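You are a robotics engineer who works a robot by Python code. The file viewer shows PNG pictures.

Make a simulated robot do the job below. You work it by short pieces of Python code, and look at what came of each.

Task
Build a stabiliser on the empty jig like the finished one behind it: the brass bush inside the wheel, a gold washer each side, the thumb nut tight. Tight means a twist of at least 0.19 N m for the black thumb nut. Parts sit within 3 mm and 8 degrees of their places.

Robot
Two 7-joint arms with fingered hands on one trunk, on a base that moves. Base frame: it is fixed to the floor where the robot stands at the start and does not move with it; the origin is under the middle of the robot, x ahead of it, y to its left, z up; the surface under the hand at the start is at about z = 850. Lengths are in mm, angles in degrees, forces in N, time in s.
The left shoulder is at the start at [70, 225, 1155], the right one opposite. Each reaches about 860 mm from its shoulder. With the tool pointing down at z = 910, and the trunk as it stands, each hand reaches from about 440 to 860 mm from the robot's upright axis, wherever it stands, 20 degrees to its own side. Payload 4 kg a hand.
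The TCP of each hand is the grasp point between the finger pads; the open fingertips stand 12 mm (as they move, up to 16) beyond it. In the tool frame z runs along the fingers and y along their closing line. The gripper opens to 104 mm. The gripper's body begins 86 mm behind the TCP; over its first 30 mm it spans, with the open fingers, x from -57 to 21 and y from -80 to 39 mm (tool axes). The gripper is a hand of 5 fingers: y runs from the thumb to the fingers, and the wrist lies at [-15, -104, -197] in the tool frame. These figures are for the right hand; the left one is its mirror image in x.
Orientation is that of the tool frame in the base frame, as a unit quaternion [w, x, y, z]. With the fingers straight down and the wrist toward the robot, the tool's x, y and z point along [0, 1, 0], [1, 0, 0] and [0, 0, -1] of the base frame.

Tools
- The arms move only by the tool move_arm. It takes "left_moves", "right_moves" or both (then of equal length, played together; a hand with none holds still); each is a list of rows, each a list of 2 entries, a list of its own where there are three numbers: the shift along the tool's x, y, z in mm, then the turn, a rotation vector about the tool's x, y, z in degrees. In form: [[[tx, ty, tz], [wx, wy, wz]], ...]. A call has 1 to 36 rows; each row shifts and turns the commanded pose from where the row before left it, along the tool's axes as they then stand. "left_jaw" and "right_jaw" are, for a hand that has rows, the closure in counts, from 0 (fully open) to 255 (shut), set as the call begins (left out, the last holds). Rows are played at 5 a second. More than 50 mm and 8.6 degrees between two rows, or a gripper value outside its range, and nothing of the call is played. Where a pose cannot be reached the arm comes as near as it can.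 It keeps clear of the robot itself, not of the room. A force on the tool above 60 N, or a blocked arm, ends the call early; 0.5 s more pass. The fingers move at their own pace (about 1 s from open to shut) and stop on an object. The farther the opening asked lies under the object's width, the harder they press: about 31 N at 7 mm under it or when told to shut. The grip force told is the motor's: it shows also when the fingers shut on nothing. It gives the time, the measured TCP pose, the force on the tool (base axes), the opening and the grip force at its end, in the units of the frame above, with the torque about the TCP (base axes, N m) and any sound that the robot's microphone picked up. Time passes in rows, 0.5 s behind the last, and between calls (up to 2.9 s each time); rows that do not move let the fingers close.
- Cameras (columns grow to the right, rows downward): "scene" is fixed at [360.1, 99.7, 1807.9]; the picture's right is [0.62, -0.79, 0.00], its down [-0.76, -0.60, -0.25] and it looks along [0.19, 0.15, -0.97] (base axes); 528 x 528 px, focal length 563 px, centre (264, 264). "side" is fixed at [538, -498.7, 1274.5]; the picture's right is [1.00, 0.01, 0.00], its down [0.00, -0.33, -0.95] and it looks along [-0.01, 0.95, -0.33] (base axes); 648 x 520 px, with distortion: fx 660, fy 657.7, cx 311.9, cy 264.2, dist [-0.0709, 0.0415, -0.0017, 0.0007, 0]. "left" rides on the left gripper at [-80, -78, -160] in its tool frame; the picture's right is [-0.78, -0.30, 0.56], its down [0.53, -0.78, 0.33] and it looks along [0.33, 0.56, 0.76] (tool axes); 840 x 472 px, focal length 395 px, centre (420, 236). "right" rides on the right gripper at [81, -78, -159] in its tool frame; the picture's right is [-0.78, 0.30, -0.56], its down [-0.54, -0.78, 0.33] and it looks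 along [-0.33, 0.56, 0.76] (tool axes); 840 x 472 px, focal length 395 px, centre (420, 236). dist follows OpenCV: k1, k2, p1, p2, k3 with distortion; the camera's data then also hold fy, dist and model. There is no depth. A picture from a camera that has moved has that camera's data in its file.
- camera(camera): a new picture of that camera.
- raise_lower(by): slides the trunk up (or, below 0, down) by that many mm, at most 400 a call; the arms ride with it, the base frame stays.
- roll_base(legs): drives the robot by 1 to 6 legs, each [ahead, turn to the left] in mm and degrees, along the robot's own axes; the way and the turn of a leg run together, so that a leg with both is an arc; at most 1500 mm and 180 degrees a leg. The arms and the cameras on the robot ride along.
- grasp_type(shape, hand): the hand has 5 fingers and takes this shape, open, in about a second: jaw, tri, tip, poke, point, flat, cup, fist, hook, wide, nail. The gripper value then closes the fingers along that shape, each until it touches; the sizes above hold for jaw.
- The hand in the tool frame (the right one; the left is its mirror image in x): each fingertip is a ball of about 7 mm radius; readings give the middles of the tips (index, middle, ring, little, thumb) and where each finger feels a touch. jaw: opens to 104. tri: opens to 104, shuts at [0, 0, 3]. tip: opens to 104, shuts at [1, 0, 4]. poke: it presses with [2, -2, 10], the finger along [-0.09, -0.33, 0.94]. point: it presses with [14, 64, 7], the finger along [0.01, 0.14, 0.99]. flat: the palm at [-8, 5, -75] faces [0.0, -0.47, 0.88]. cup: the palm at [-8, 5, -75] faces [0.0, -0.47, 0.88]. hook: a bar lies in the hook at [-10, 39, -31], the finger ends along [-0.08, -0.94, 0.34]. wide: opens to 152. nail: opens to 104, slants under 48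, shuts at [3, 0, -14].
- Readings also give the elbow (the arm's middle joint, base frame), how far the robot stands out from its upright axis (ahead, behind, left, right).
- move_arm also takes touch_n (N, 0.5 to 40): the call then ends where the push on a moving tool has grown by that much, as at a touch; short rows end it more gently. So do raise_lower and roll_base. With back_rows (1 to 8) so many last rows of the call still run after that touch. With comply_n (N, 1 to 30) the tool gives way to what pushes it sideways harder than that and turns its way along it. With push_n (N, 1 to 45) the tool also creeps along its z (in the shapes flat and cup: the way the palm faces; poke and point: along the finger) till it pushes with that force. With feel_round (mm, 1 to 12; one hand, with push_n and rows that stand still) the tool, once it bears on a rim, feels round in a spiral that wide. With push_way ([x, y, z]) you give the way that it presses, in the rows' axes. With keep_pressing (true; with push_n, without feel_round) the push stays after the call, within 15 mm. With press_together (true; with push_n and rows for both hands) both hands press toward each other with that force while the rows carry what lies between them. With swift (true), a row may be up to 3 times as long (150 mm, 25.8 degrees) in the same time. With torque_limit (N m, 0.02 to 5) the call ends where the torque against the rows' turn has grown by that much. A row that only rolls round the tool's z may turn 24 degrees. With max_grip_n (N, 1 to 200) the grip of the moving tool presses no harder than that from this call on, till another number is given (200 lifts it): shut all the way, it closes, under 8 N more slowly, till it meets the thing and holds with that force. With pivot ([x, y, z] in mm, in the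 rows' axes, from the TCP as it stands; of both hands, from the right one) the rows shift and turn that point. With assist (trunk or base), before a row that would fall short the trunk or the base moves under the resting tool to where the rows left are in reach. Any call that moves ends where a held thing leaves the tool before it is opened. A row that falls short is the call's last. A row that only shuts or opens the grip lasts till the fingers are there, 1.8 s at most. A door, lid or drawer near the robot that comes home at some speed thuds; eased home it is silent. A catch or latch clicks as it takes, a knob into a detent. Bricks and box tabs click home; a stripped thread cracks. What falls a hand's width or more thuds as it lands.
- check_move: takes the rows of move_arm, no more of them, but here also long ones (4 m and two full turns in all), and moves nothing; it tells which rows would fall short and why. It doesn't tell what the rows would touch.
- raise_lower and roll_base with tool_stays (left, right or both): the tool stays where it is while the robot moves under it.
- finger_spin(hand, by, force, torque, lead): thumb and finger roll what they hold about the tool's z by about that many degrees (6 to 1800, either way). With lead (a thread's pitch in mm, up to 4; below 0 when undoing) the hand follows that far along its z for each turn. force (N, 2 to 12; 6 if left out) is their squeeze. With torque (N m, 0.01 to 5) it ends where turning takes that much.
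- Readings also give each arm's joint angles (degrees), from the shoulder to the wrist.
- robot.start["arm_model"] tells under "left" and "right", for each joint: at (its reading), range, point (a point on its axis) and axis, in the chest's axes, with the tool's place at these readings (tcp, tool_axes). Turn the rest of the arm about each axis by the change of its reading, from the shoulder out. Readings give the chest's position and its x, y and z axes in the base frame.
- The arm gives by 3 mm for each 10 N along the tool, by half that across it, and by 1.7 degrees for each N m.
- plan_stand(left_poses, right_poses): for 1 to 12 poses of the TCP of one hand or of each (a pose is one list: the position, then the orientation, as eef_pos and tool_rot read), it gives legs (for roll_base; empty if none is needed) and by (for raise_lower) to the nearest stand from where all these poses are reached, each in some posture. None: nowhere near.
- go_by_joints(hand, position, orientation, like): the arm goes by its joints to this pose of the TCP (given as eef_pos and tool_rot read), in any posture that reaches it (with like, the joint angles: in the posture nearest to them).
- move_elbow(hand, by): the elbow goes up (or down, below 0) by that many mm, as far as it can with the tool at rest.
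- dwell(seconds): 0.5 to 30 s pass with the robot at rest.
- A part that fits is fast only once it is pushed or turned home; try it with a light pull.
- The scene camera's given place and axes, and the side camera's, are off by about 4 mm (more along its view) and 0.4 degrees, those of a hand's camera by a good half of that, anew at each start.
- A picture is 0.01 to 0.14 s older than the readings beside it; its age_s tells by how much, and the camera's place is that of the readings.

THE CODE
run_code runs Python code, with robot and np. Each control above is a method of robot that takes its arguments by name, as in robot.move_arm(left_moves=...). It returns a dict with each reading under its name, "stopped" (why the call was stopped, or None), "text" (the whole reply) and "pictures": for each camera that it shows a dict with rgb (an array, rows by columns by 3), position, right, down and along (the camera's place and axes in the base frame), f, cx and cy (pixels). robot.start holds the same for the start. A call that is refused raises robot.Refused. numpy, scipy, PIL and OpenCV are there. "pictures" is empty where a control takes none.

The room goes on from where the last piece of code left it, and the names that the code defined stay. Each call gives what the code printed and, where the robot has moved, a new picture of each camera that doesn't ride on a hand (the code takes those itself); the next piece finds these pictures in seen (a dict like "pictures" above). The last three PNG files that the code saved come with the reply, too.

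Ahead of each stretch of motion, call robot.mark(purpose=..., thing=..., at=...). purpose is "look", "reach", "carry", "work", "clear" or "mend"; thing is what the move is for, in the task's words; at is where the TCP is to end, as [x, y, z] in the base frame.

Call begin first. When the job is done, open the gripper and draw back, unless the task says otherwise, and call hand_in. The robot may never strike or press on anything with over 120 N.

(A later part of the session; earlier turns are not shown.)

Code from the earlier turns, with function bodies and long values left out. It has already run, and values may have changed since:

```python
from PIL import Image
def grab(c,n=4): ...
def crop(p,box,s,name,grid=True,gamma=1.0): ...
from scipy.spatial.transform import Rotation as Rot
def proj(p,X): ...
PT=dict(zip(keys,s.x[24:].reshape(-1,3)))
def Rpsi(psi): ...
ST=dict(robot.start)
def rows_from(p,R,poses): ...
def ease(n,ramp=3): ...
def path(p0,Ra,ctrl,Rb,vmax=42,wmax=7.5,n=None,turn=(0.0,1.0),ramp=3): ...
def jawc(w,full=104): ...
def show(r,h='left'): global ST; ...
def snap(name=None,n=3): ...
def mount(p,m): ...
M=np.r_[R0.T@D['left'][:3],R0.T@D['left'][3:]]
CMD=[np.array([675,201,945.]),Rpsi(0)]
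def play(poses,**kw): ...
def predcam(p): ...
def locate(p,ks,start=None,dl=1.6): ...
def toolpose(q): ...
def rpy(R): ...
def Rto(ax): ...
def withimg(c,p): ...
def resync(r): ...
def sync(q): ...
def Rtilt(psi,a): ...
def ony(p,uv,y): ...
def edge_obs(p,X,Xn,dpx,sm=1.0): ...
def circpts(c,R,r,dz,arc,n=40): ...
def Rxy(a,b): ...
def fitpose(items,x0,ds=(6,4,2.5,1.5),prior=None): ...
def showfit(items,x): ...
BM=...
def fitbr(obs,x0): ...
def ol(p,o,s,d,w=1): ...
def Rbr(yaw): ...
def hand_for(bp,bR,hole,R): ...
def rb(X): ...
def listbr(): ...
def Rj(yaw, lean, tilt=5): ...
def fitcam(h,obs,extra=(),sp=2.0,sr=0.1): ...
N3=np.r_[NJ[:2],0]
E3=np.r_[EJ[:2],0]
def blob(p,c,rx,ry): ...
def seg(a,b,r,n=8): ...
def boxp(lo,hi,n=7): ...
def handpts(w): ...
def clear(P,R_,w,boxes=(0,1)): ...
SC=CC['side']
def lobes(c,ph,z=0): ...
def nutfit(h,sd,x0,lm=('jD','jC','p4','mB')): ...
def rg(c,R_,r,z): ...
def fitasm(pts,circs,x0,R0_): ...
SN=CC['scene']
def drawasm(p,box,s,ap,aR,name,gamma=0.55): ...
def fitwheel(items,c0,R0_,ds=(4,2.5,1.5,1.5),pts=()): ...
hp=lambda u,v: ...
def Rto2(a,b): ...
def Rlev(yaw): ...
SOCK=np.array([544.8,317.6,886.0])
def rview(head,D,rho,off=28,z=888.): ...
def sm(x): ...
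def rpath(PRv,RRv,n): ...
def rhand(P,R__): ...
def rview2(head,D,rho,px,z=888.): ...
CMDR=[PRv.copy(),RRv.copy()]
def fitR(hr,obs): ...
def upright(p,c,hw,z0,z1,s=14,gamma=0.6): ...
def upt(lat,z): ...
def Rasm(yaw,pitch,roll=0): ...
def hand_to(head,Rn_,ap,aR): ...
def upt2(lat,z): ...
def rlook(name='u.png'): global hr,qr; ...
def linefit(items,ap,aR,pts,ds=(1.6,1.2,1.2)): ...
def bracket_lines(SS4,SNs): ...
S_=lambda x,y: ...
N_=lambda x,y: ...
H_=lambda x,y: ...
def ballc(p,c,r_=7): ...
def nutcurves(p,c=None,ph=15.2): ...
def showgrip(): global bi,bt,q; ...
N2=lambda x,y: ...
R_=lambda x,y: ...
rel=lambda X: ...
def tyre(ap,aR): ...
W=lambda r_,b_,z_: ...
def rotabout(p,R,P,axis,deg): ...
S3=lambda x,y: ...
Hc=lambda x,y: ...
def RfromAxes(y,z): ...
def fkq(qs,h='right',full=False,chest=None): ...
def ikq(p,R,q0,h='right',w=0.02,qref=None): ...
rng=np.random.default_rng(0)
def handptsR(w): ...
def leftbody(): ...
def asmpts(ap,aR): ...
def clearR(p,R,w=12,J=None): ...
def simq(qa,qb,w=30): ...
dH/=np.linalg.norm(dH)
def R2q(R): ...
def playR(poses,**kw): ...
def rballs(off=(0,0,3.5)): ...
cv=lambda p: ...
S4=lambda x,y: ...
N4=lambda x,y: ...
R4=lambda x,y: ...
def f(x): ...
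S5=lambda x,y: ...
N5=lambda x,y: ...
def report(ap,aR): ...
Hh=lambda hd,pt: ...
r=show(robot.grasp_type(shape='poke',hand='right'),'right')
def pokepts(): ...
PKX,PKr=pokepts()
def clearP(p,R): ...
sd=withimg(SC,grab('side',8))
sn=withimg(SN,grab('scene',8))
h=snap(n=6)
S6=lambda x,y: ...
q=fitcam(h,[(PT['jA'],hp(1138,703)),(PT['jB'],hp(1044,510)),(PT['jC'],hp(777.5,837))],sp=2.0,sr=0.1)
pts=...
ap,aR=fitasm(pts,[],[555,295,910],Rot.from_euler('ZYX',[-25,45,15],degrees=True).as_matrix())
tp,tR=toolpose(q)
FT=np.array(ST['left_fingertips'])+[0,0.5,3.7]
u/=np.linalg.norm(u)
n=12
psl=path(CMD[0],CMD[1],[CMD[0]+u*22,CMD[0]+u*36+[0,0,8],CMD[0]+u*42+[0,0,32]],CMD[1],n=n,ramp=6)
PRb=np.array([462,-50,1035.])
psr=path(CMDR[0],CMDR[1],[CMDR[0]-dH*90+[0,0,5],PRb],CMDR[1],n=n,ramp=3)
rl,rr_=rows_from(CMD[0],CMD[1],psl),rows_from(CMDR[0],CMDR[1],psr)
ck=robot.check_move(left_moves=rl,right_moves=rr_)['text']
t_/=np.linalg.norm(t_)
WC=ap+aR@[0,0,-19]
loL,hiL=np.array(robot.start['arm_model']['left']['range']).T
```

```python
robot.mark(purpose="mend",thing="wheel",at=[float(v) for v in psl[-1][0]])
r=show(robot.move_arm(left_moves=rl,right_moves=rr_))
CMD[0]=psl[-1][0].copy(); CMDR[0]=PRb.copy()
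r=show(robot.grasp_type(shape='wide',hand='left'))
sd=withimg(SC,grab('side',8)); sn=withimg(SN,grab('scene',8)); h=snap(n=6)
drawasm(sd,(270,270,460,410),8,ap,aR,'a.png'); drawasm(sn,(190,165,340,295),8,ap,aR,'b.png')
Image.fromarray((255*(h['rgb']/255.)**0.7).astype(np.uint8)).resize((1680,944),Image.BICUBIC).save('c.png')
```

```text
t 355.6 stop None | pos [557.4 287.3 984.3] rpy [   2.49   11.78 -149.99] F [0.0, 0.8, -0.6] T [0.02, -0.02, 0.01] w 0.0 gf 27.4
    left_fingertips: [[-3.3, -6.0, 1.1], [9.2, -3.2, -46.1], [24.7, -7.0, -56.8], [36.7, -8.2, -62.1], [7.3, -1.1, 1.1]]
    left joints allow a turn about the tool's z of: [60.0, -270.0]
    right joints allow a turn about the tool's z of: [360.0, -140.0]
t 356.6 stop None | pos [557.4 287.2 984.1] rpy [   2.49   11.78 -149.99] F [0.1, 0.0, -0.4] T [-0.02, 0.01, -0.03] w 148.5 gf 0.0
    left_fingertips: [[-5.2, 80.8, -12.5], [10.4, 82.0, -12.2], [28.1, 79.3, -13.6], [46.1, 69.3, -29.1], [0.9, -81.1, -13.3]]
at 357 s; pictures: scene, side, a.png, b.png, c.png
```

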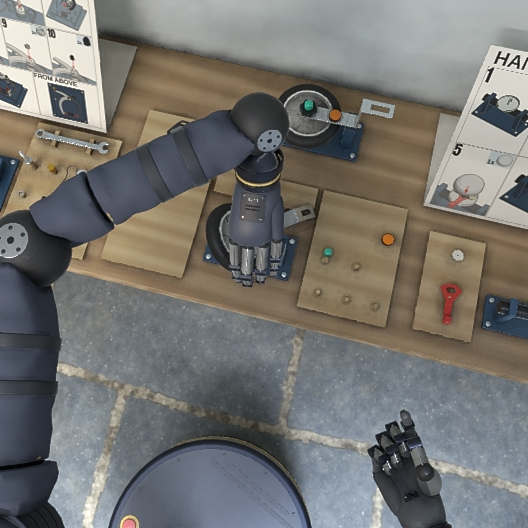

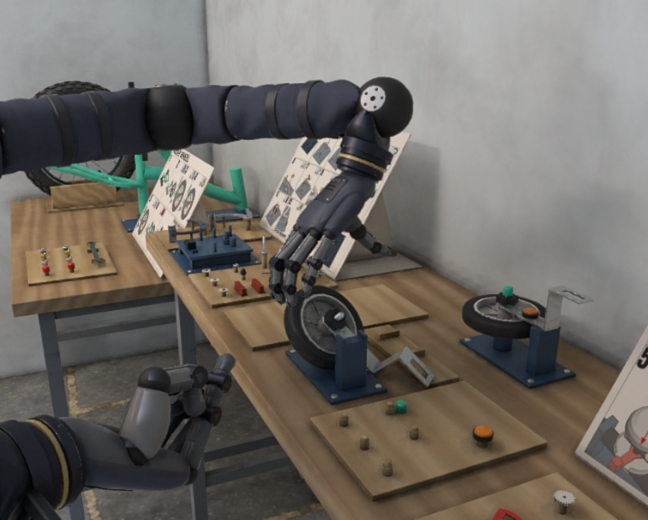

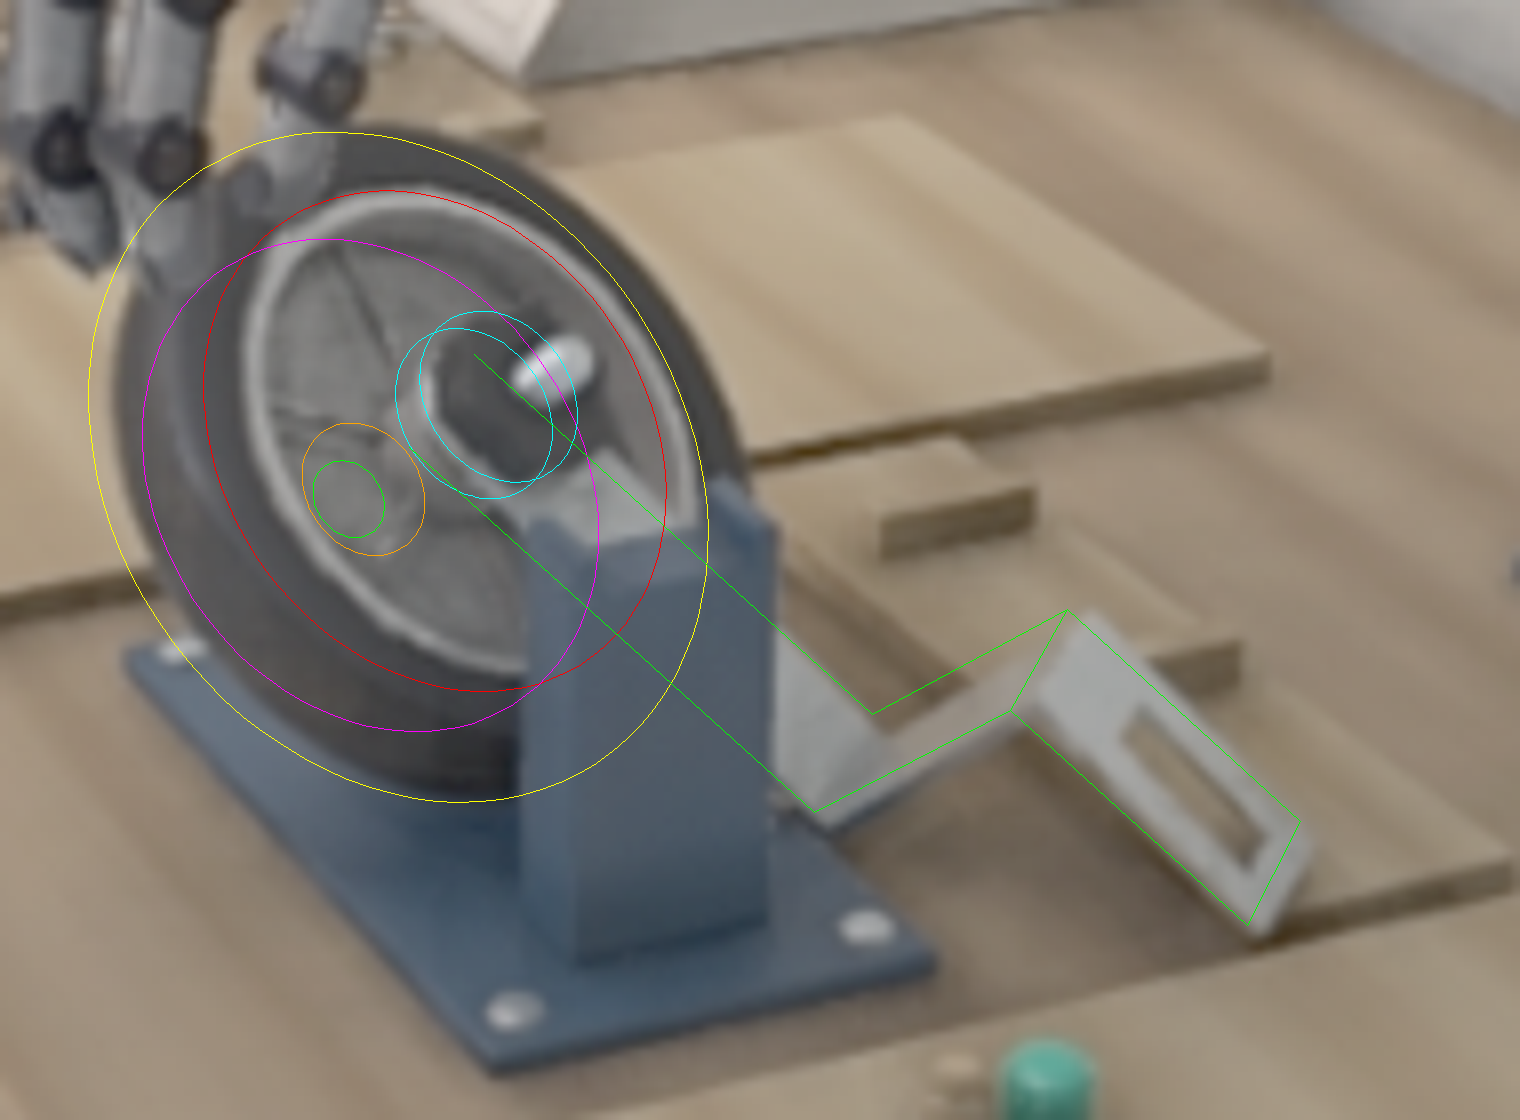

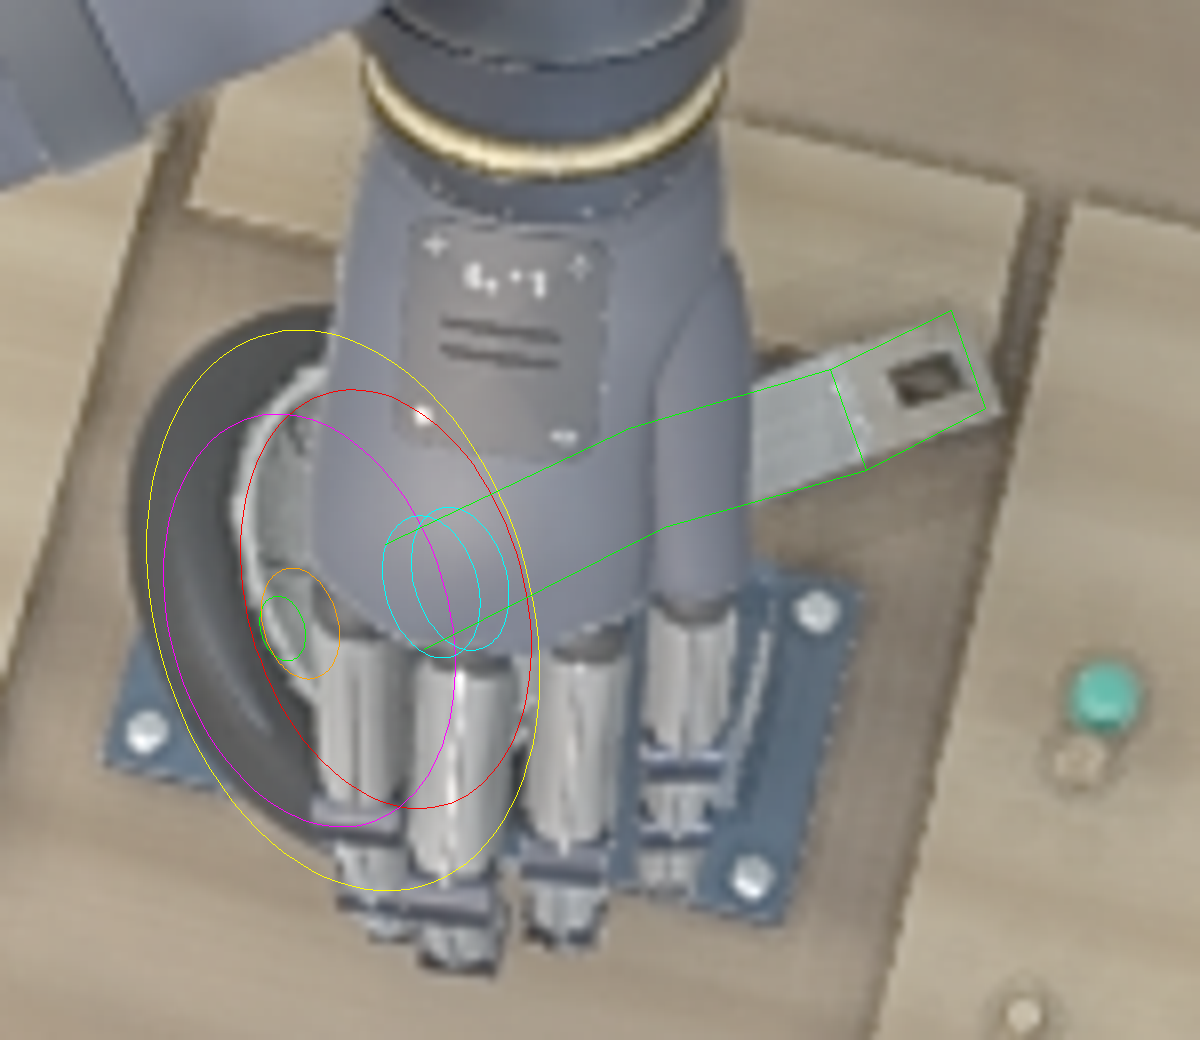

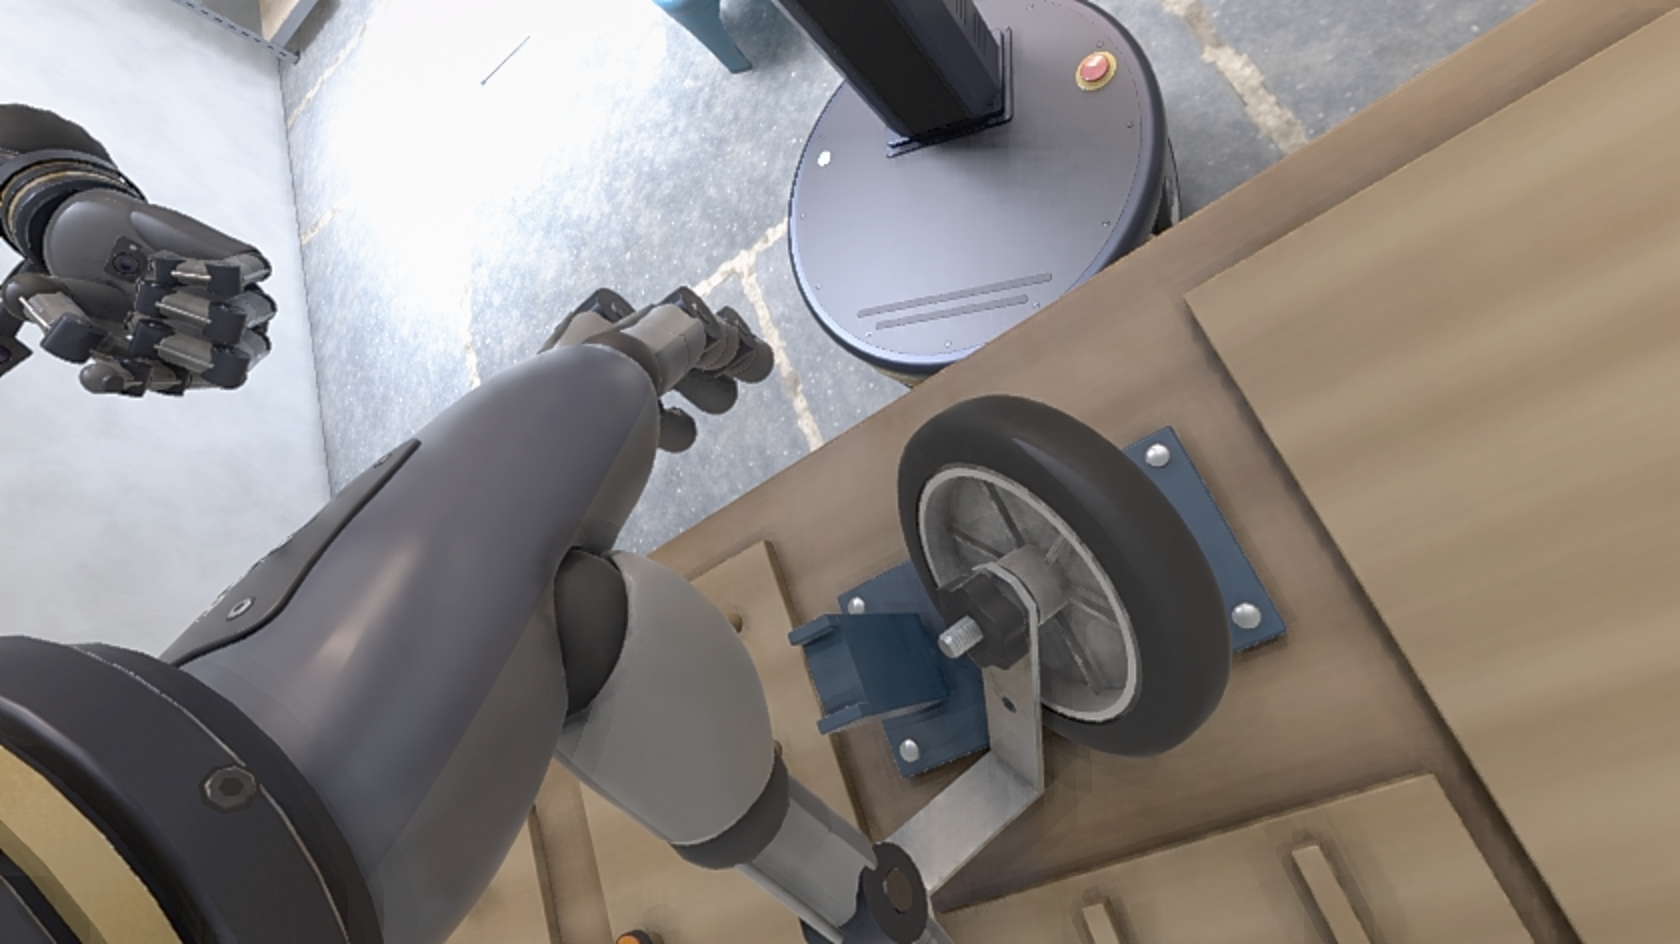

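```python
q=locate(h,['jA','jB','jC','jD'])
pts=[(sd,'tFL',S6(1040,690),.7),(sd,'tBL',S6(1095,608),1),(sd,'tFR',S6(1268,932),1),(sd,'tBR',S6(1318,845),1),(sd,'lF',S6(828,832),.7),(sd,(0,0,22.1),S6(572,358),1),
(sn,'tBR',N5(965,315),.7),(sn,'tFR',N5(1002,410),.7),
(q,(0,0,22.1),hp(946,645),1),(q,'S',hp(1008,704),1),(q,'lB',hp(1043,793),1),(q,'iF',hp(991,752),1)]
ap,aR=fitasm(pts,[],ap,aR); report(ap,aR)
for k in ['tFR','tBR']: print(k,rel(ap+aR@BM[k]))
WCm,WRm=fitwheel([(q,44.5,11,(0,360),1),(sd,44.5,11,(0,360),0.7)] if False else [],ap,aR) if False else (None,None)
drawasm(sd,(270,270,460,410),8,ap,aR,'a.png'); drawasm(q,(380,170,680,472),4,ap,aR,'b.png')
tp,tR=toolpose(q); print(tp,rpy(tR),CMD[0],rpy(CMD[1]))
```

```text
jA [ 1.42 -1.27] 0.08;   jB [ 0.59 -1.82] 0.12;   jC [ 1.65 -1.22] 0.01;   jD [0.11 0.6 ] 0.04;
  d [-0.93  1.21 -0.04  0.    0.01 -0.01] res 1.8840408678753988 tcp [557.54 288.89 986.6 ] cmd [557.77 288.61 985.36]
hole [554.6  304.75 917.34] ZYX [-15.6   43.54  20.93] axis [ 0.52 -0.52  0.68] res [-0.1  0.7  0.3  0.2 -0.1 -0.1  0.4 -0.7  0.5  0.7  0.1 -0.6  0.3 -0.2  0.3  0.1 -0.  -0.2  0.   0.4 -0.  -0.3  0.2 -0.4]
nut [558.4 301.  922.3] [ 20.8   5.5 922.3]
headbot [534.  325.1 890.7] [-11.3  -6.7 890.7]
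washer [536.8 322.3 894.3] [ -7.6  -5.3 894.3]
wheelc [544.7 314.6 904.5] [  2.7  -1.4 904.5]
bolttop [566.2 293.3 932.3] [ 31.    9.3 932.3]
footF [610.2 279.1 850.3] [ 62.2  43.5 850.3]
footB [621.5 298.4 856.3] [ 49.4  61.8 856.3]
tabend [685.8 259.7 859.8] [111.3 104.1 859.8]
com [561.2 306.6 898.9] [ 16.8  10.4 898.9]
low [ 33.68  11.02 856.37] high [-28.31 -13.8  952.57] rmax [ 50.28 -13.79 872.7 ]
pillar gap 19.722126845812568 [ 50.28 -13.79 872.7 ]
axis rb [0.69 0.26 0.68] tilt 47.38539820034885 x [ 0.47  0.55 -0.69]
tFR [126.08  86.37 856.01]
tBR [113.21 104.72 862.02]
[557.32 288.8  986.67] [   2.53   11.85 -149.91] [557.77 288.61 985.36] [   2.51   11.88 -149.82]
at 357 s; pictures: a.png, b.png
```

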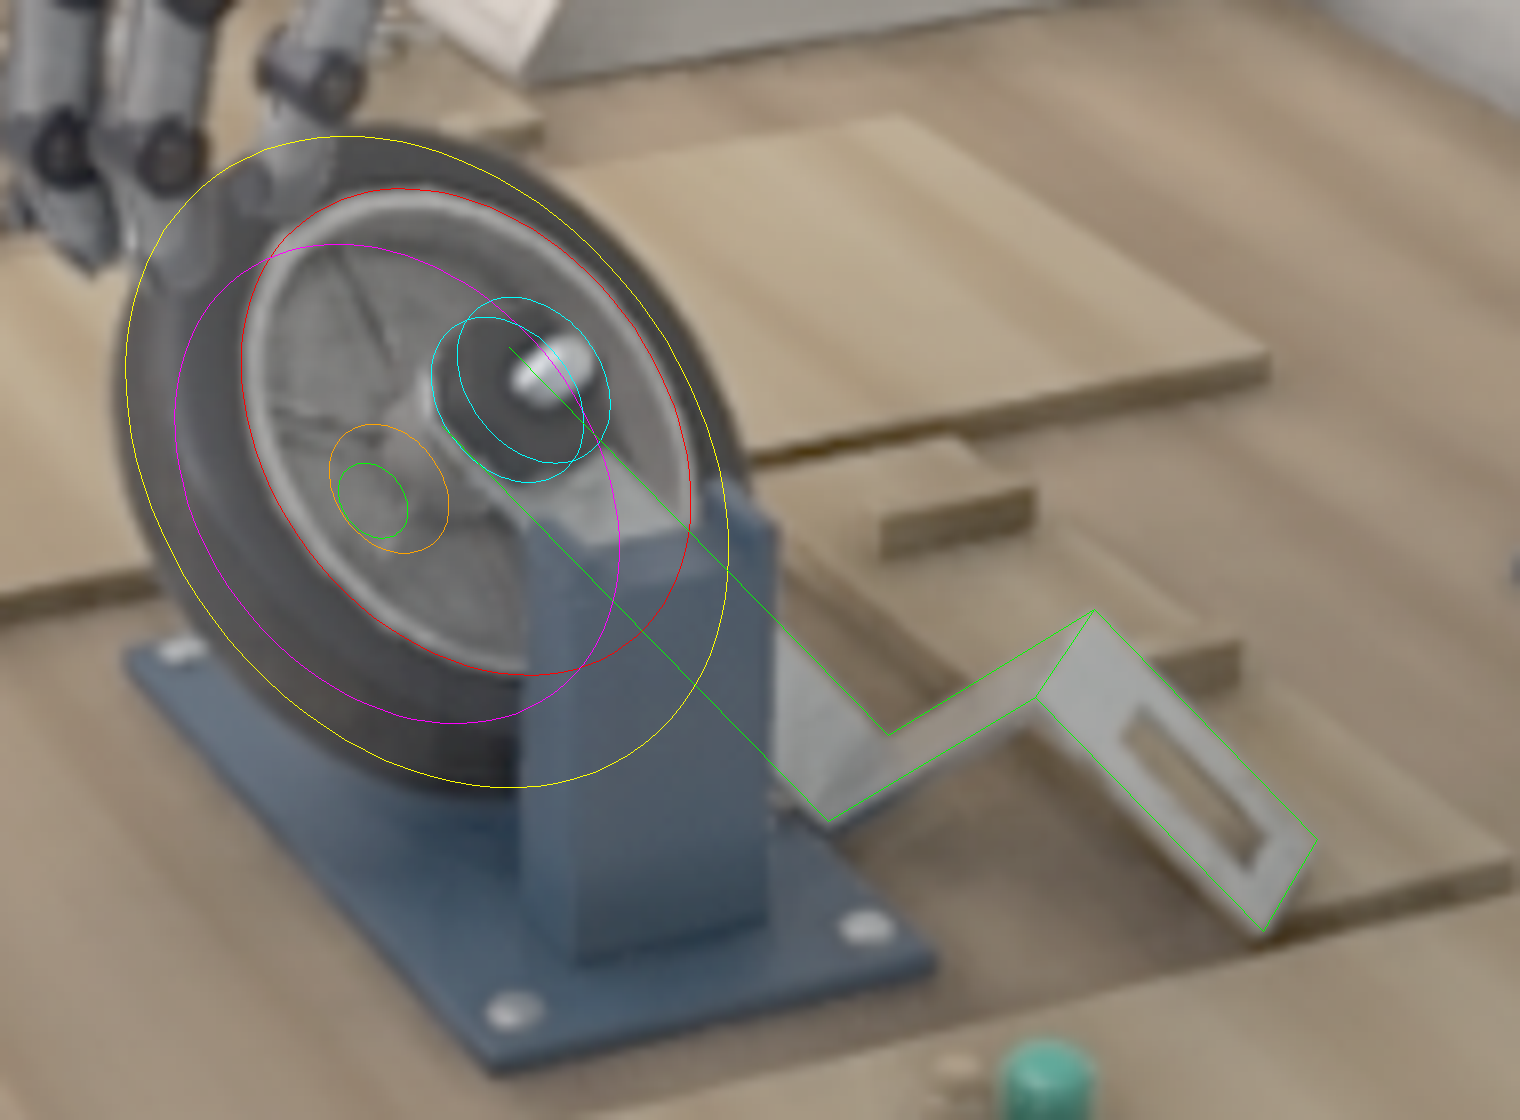

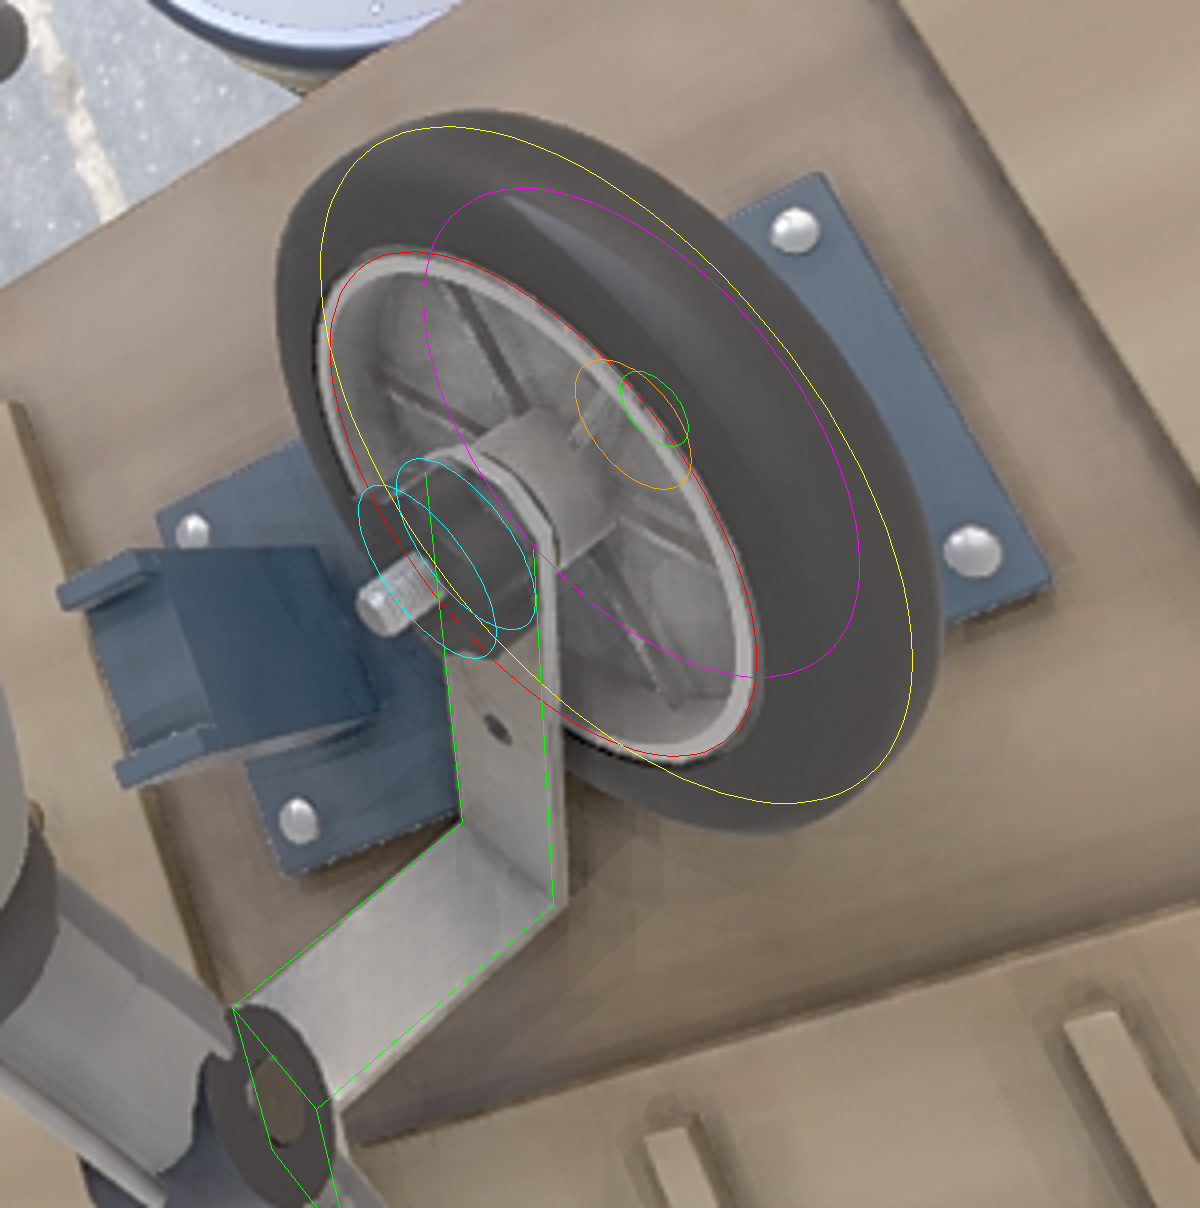

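```python
import linecache
keys=[k for k in linecache.cache if str(k).startswith('code')]
keys=sorted(keys,key=lambda k:int(k[4:]))
it=[(q,44.65,0,(30,330),1),(q,41.9,0,(30,330),1),(sd,44.65,0,(60,300),0.7)]
c_,Rw_=fitwheel(it,ap+aR@[0,0,-7],aR)
Wc=c_-12*Rw_[:,2]; AX=Rw_[:,2]; print(Wc,ap+aR@[0,0,-19],AX,aR[:,2])
CMD[0],CMD[1]=tp.copy(),tR.copy()
t_=np.cross([0,0,1],AX); t_/=np.linalg.norm(t_)
y_=Rot.from_rotvec(np.radians(-6)*AX).as_matrix()@t_
RW=RfromAxes(y_,-AX); WT0=np.array([4.5,0,3.5]); PWg=Wc-RW@WT0
def widepts():
    L=[]
    for tip,pip,mcp in [((-5,81,-9),(-7,66,-48),(-8,30,-76)),((10,82,-9),(10,68,-48),(10,32,-76)),((28,79,-10),(27,66,-48),(27,30,-78)),((46,69,-26),(45,58,-55),(44,26,-80))]:
        L+=seg(tip,pip,9)+seg(pip,mcp,10)
    L+=seg((1,-81,-10),(0,-74,-40),10)+seg((0,-74,-40),(0,-58,-70),14)+seg((0,-58,-70),(0,-45,-105),20)+boxp((-24,-80,-116),(57,39,-86))+seg((15,-50,-125),(15,-104,-197),42)+[(np.array([-86,-88,-174.]),30)]
    return np.array([a for a,_ in L]),np.array([b for _,b in L])
WX,Wr=widepts()
def clearW(p,R,A=None):
    Y=p+WX@R.T; Yr=np.stack([(Y-SOCK)@E3,(Y-SOCK)@N3,Y[:,2]],1)
    dpil=(np.linalg.norm(np.maximum(np.maximum(np.array([70,-17.3,850])-Yr,Yr-np.array([87.5,17.3,923.7])),0),axis=1)-Wr).min()
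    db=(Y[:,2]-873-Wr).min()
    da=(np.linalg.norm(Y[:,None]-(asmpts(ap,aR) if A is None else A)[None],axis=2)-Wr[:,None]).min()
    dr=(np.linalg.norm(Y[:,None]-(CMDR[0]+PKX@CMDR[1].T)[None],axis=2)-Wr[:,None]-PKr[None]).min()
    return [int(round(v)) for v in (dpil,db,da,dr)]
def split(R):
    z=-R[:,2]; v=np.cross([0,0,1],z); s_=np.linalg.norm(v); tv=v/s_*np.arctan2(s_,z[2]) if s_>1e-9 else np.zeros(3)
    Rv=Rot.from_rotvec(-tv).as_matrix()@R; return tv,np.degrees(np.arctan2(Rv[1,1],Rv[0,1]))
def join(tv,psi): return Rot.from_rotvec(tv).as_matrix()@Rpsi(psi)
tv0,ps0=split(CMD[1]); tv1,ps1_=split(RW); print(ps0,ps1_)
n=30; Pp=PWg+50*AX
pos=path(CMD[0],CMD[1],[CMD[0]+[0,0,22],W(70,10,1010),Pp+28*AX,Pp],CMD[1],n=n,ramp=4); e=ease(n,4)
psW=[(pos[i][0],join(tv0*(1-sm(e[i]/0.4))+tv1*sm((e[i]-0.35)/0.62),ps0+(ps1_-ps0)*np.clip(e[i]/0.95,0,1))) for i in range(n)]
rw=rows_from(CMD[0],CMD[1],psW); print(max(np.linalg.norm(x[1]) for x in rw))
print([clearW(*p_) for p_ in psW][::2],clearW(PWg,RW))
print(robot.check_move(left_moves=rows_from(CMD[0],CMD[1],psW+[(PWg,RW)]))['text'][:400])
```

```text
centre [551.26 307.91 912.95] axis [ 0.53 -0.5   0.68] tilt 46.91210833667184 med 0.0853218963711467
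[544.88 313.91 904.75] [544.65 314.58 904.47] [ 0.53 -0.5   0.68] [ 0.52 -0.52  0.68]
-150.17397988779607 40.764225014407806
8.802567655720923
[[74, 97, 53, 247], [75, 103, 63, 244], [78, 114, 83, 244], [83, 125, 76, 241], [86, 130, 67, 239], [88, 128, 56, 246], [85, 119, 48, 261], [74, 104, 46, 279], [64, 86, 50, 253], [58, 68, 49, 209], [60, 54, 32, 173], [67, 48, 32, 157], [56, 50, 47, 163], [42, 56, 55, 170], [41, 53, 51, 169]] [17, 18, 13, 170]
every row is in reach
left fingertips at the last pose, as now bent (base frame): [[618.0, 354.0, 901.0], [612.0, 364.0, 913.0], [604.0, 371.0, 926.0], [596.0, 367.0, 951.0], [496.0, 248.0, 918.0]]
at 357 s; pictures: scene, side
```

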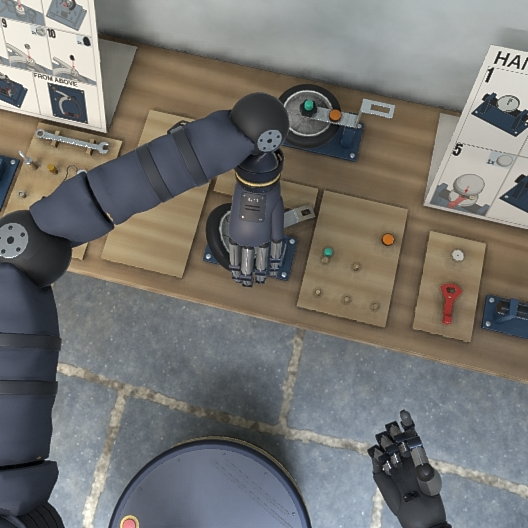

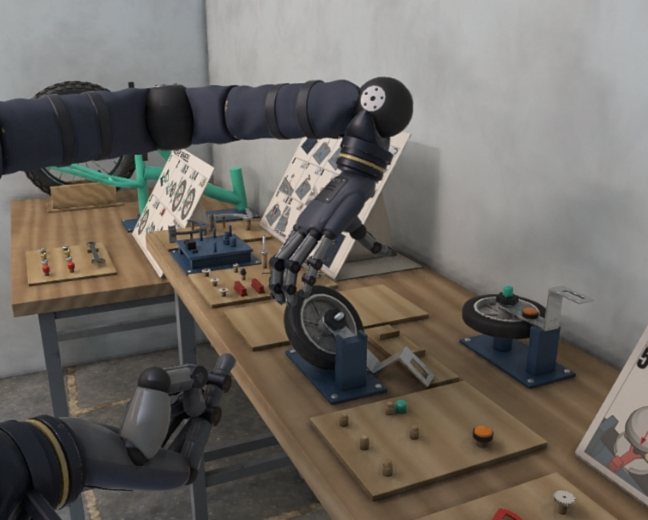

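```python
n=32
pos=path(CMD[0],CMD[1],[CMD[0]+[0,0,22],W(70,10,1010),Pp+28*AX,Pp],CMD[1],n=n,ramp=4); e=ease(n,4)
psW=[(pos[i][0],join(tv0*(1-sm(e[i]/0.4))+tv1*sm((e[i]-0.35)/0.62),ps0+(ps1_-ps0)*np.clip(e[i]/0.95,0,1))) for i in range(n)]
assert max(np.linalg.norm(x[1]) for x in rows_from(CMD[0],CMD[1],psW))<8.55
robot.mark(purpose="mend",thing="wheel",at=[float(v) for v in PWg])
r=play(psW); print(r['left_joint angles'])
sd=withimg(SC,grab('side',8)); sn=withimg(SN,grab('scene',8)); h=snap(n=6)
q0=mount(h,M)
drawasm(sn,(190,165,340,295),8,ap,aR,'b.png'); drawasm(q0,(0,0,840,472),2,ap,aR,'c.png',gamma=0.7)
print({k:np.round(proj(q0,v)*2) for k,v in PT.items() if k in ('jA','jB','jC','jD','mB','mC','mD','mcap','mrefl','cap','p4')})
```

```text
t 363.2 stop None | pos [575.6 284.1 936.3] rpy [46.92  4.23 42.85] F [-0.3, -0.1, -0.4] T [0.0, -0.01, -0.01] w 152.3 gf 0.1
    left_fingertips: [[-5.6, 81.9, -13.9], [11.3, 82.9, -12.9], [28.4, 84.2, -17.1], [45.9, 78.2, -38.3], [0.2, -83.5, -15.3]]
    left joints allow a turn about the tool's z of: [120.0, -40.0]
   cmd [575.25 284.71 938.03] fk [575.29 284.77 936.74]
[98.3, 19.6, -119.1, 71.3, 70.2, -108.3, 72.4]
{'jA': array([971., 552.]), 'jB': array([1033.,  712.]), 'jC': array([1207.,  400.]), 'jD': array([1339.,  671.]), 'cap': array([1465.,  263.]), 'p4': array([1503.,  361.]), 'mcap': array([ 580., -175.]), 'mrefl': array([ 639., -389.]), 'mB': array([867.,  16.]), 'mD': array([1042., -561.]), 'mC': array([ 938., -724.])}
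at 363 s; pictures: scene, side, b.png, c.png
```

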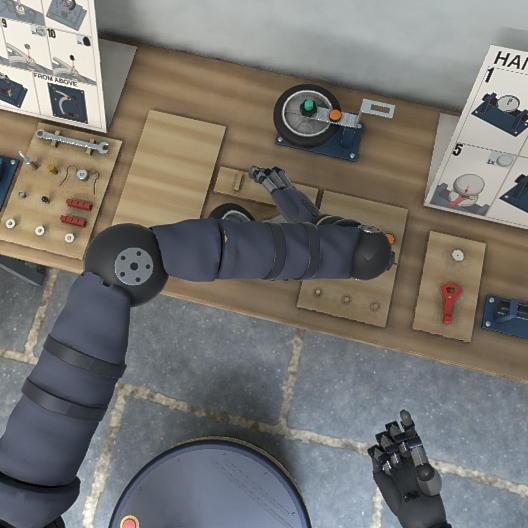

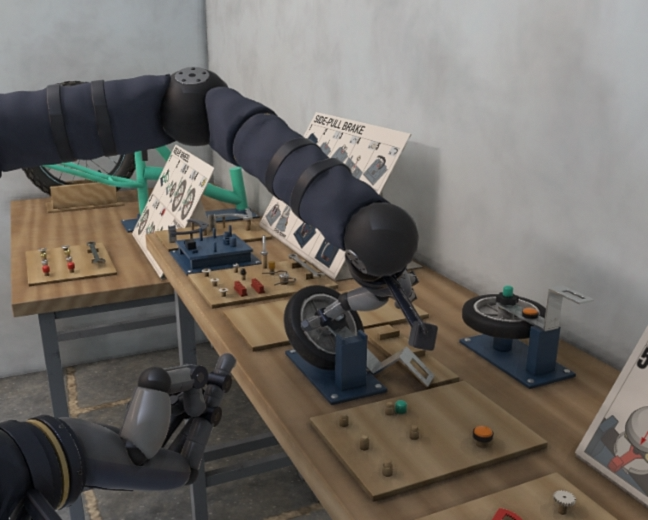

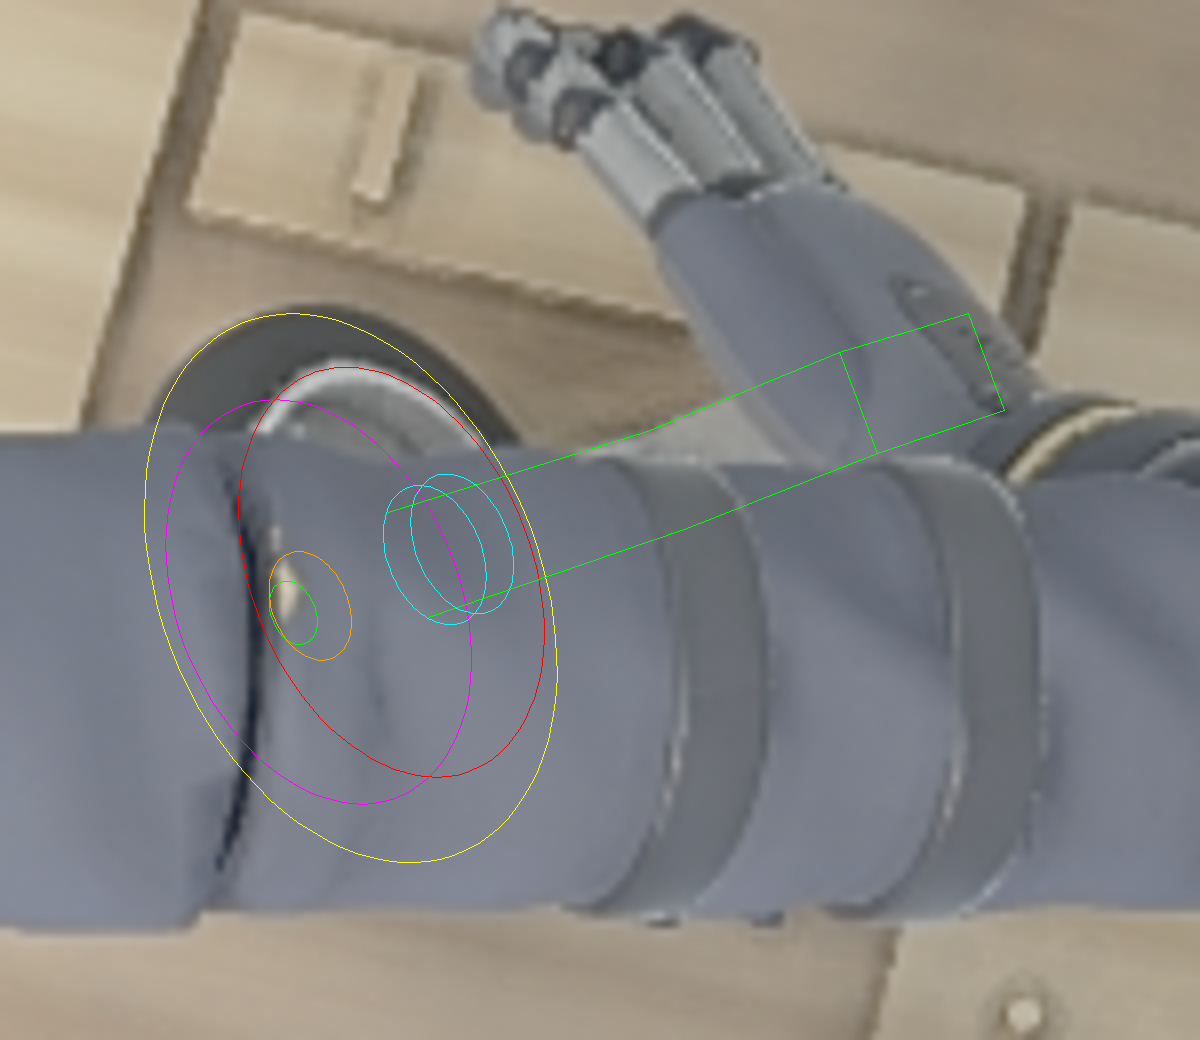

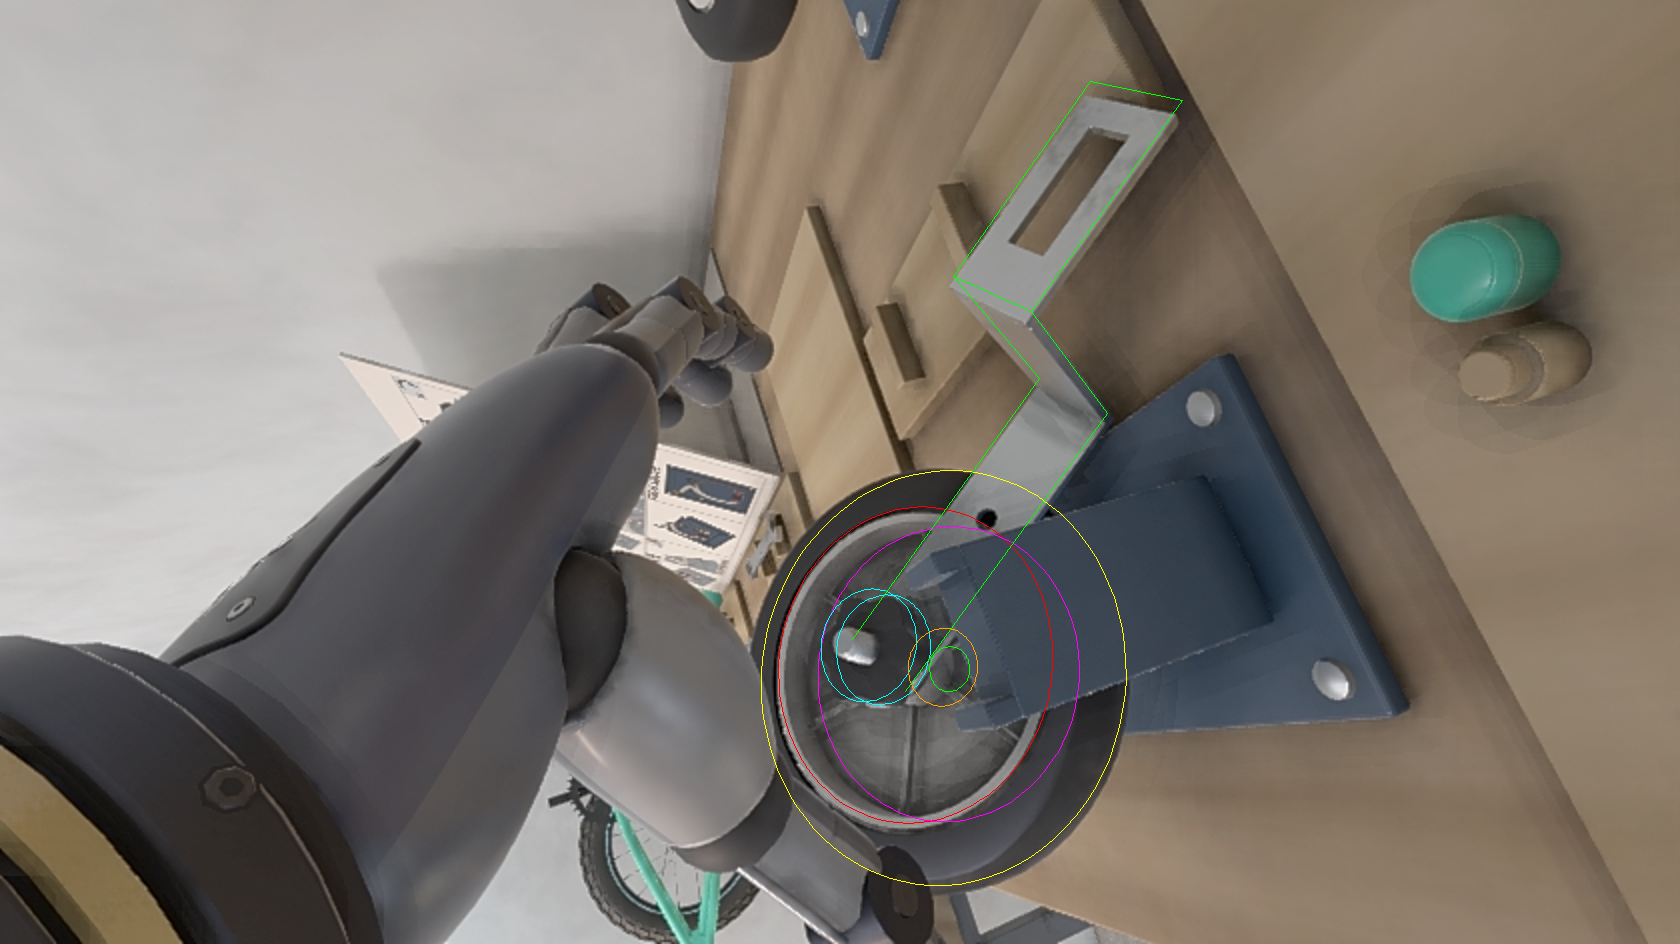

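```python
q=fitcam(h,[(PT['jC'],hp(1203,408)),(PT['jD'],hp(1333,679)),(PT['mB'],hp(863,24)),(PT['p4'],hp(1487,373)),(ap+aR@[0,0,22.1],hp(850,641))],sp=2.0,sr=0.12)
tp,tR=toolpose(q); print(tp,rpy(tR),CMD[0],rpy(CMD[1]),tR.T@(tp-CMD[0]))
CMD[0]=tp.copy()
ps=path(CMD[0],CMD[1],[PWg+25*AX,PWg],RW,vmax=12,ramp=2)
r=play(ps,left_jaw=jawc(142,152),touch_n=4)
sd=withimg(SC,grab('side',8)); sn=withimg(SN,grab('scene',8)); h=snap(n=6)
q0=mount(h,M)
drawasm(sd,(260,260,450,410),7,ap,aR,'a.png'); drawasm(sn,(190,165,340,295),8,ap,aR,'b.png'); drawasm(q0,(0,0,840,472),2,ap,aR,'c.png',gamma=0.7)
```

```text
d [ 1.91 -2.37  0.58  0.02  0.12 -0.07] res [-0.4 -0.5 -0.2 -2.4  1.7  0.2  0.6  0.4 -1.5  0.3]
[577.76 281.35 936.61] [46.94  4.35 42.85] [575.25 284.71 938.03] [46.76  4.38 42.66] [-3.91 -0.34 -2.05]
t 365.9 stop None | pos [546.3 311.8 903.3] rpy [46.76  4.21 42.77] F [0.4, -0.5, 0.2] T [0.0, -0.02, -0.03] w 142.1 gf 0.1
    left_fingertips: [[-5.7, 77.6, -10.0], [10.8, 78.0, -8.7], [27.0, 79.0, -11.9], [45.6, 73.5, -34.4], [-0.8, -79.2, -9.9]]
    left joints allow a turn about the tool's z of: [140.0, -40.0]
   cmd [548.65 309.72 903.87] fk [545.97 313.19 903.99]
at 366 s; pictures: scene, side, a.png, b.png, c.png
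```

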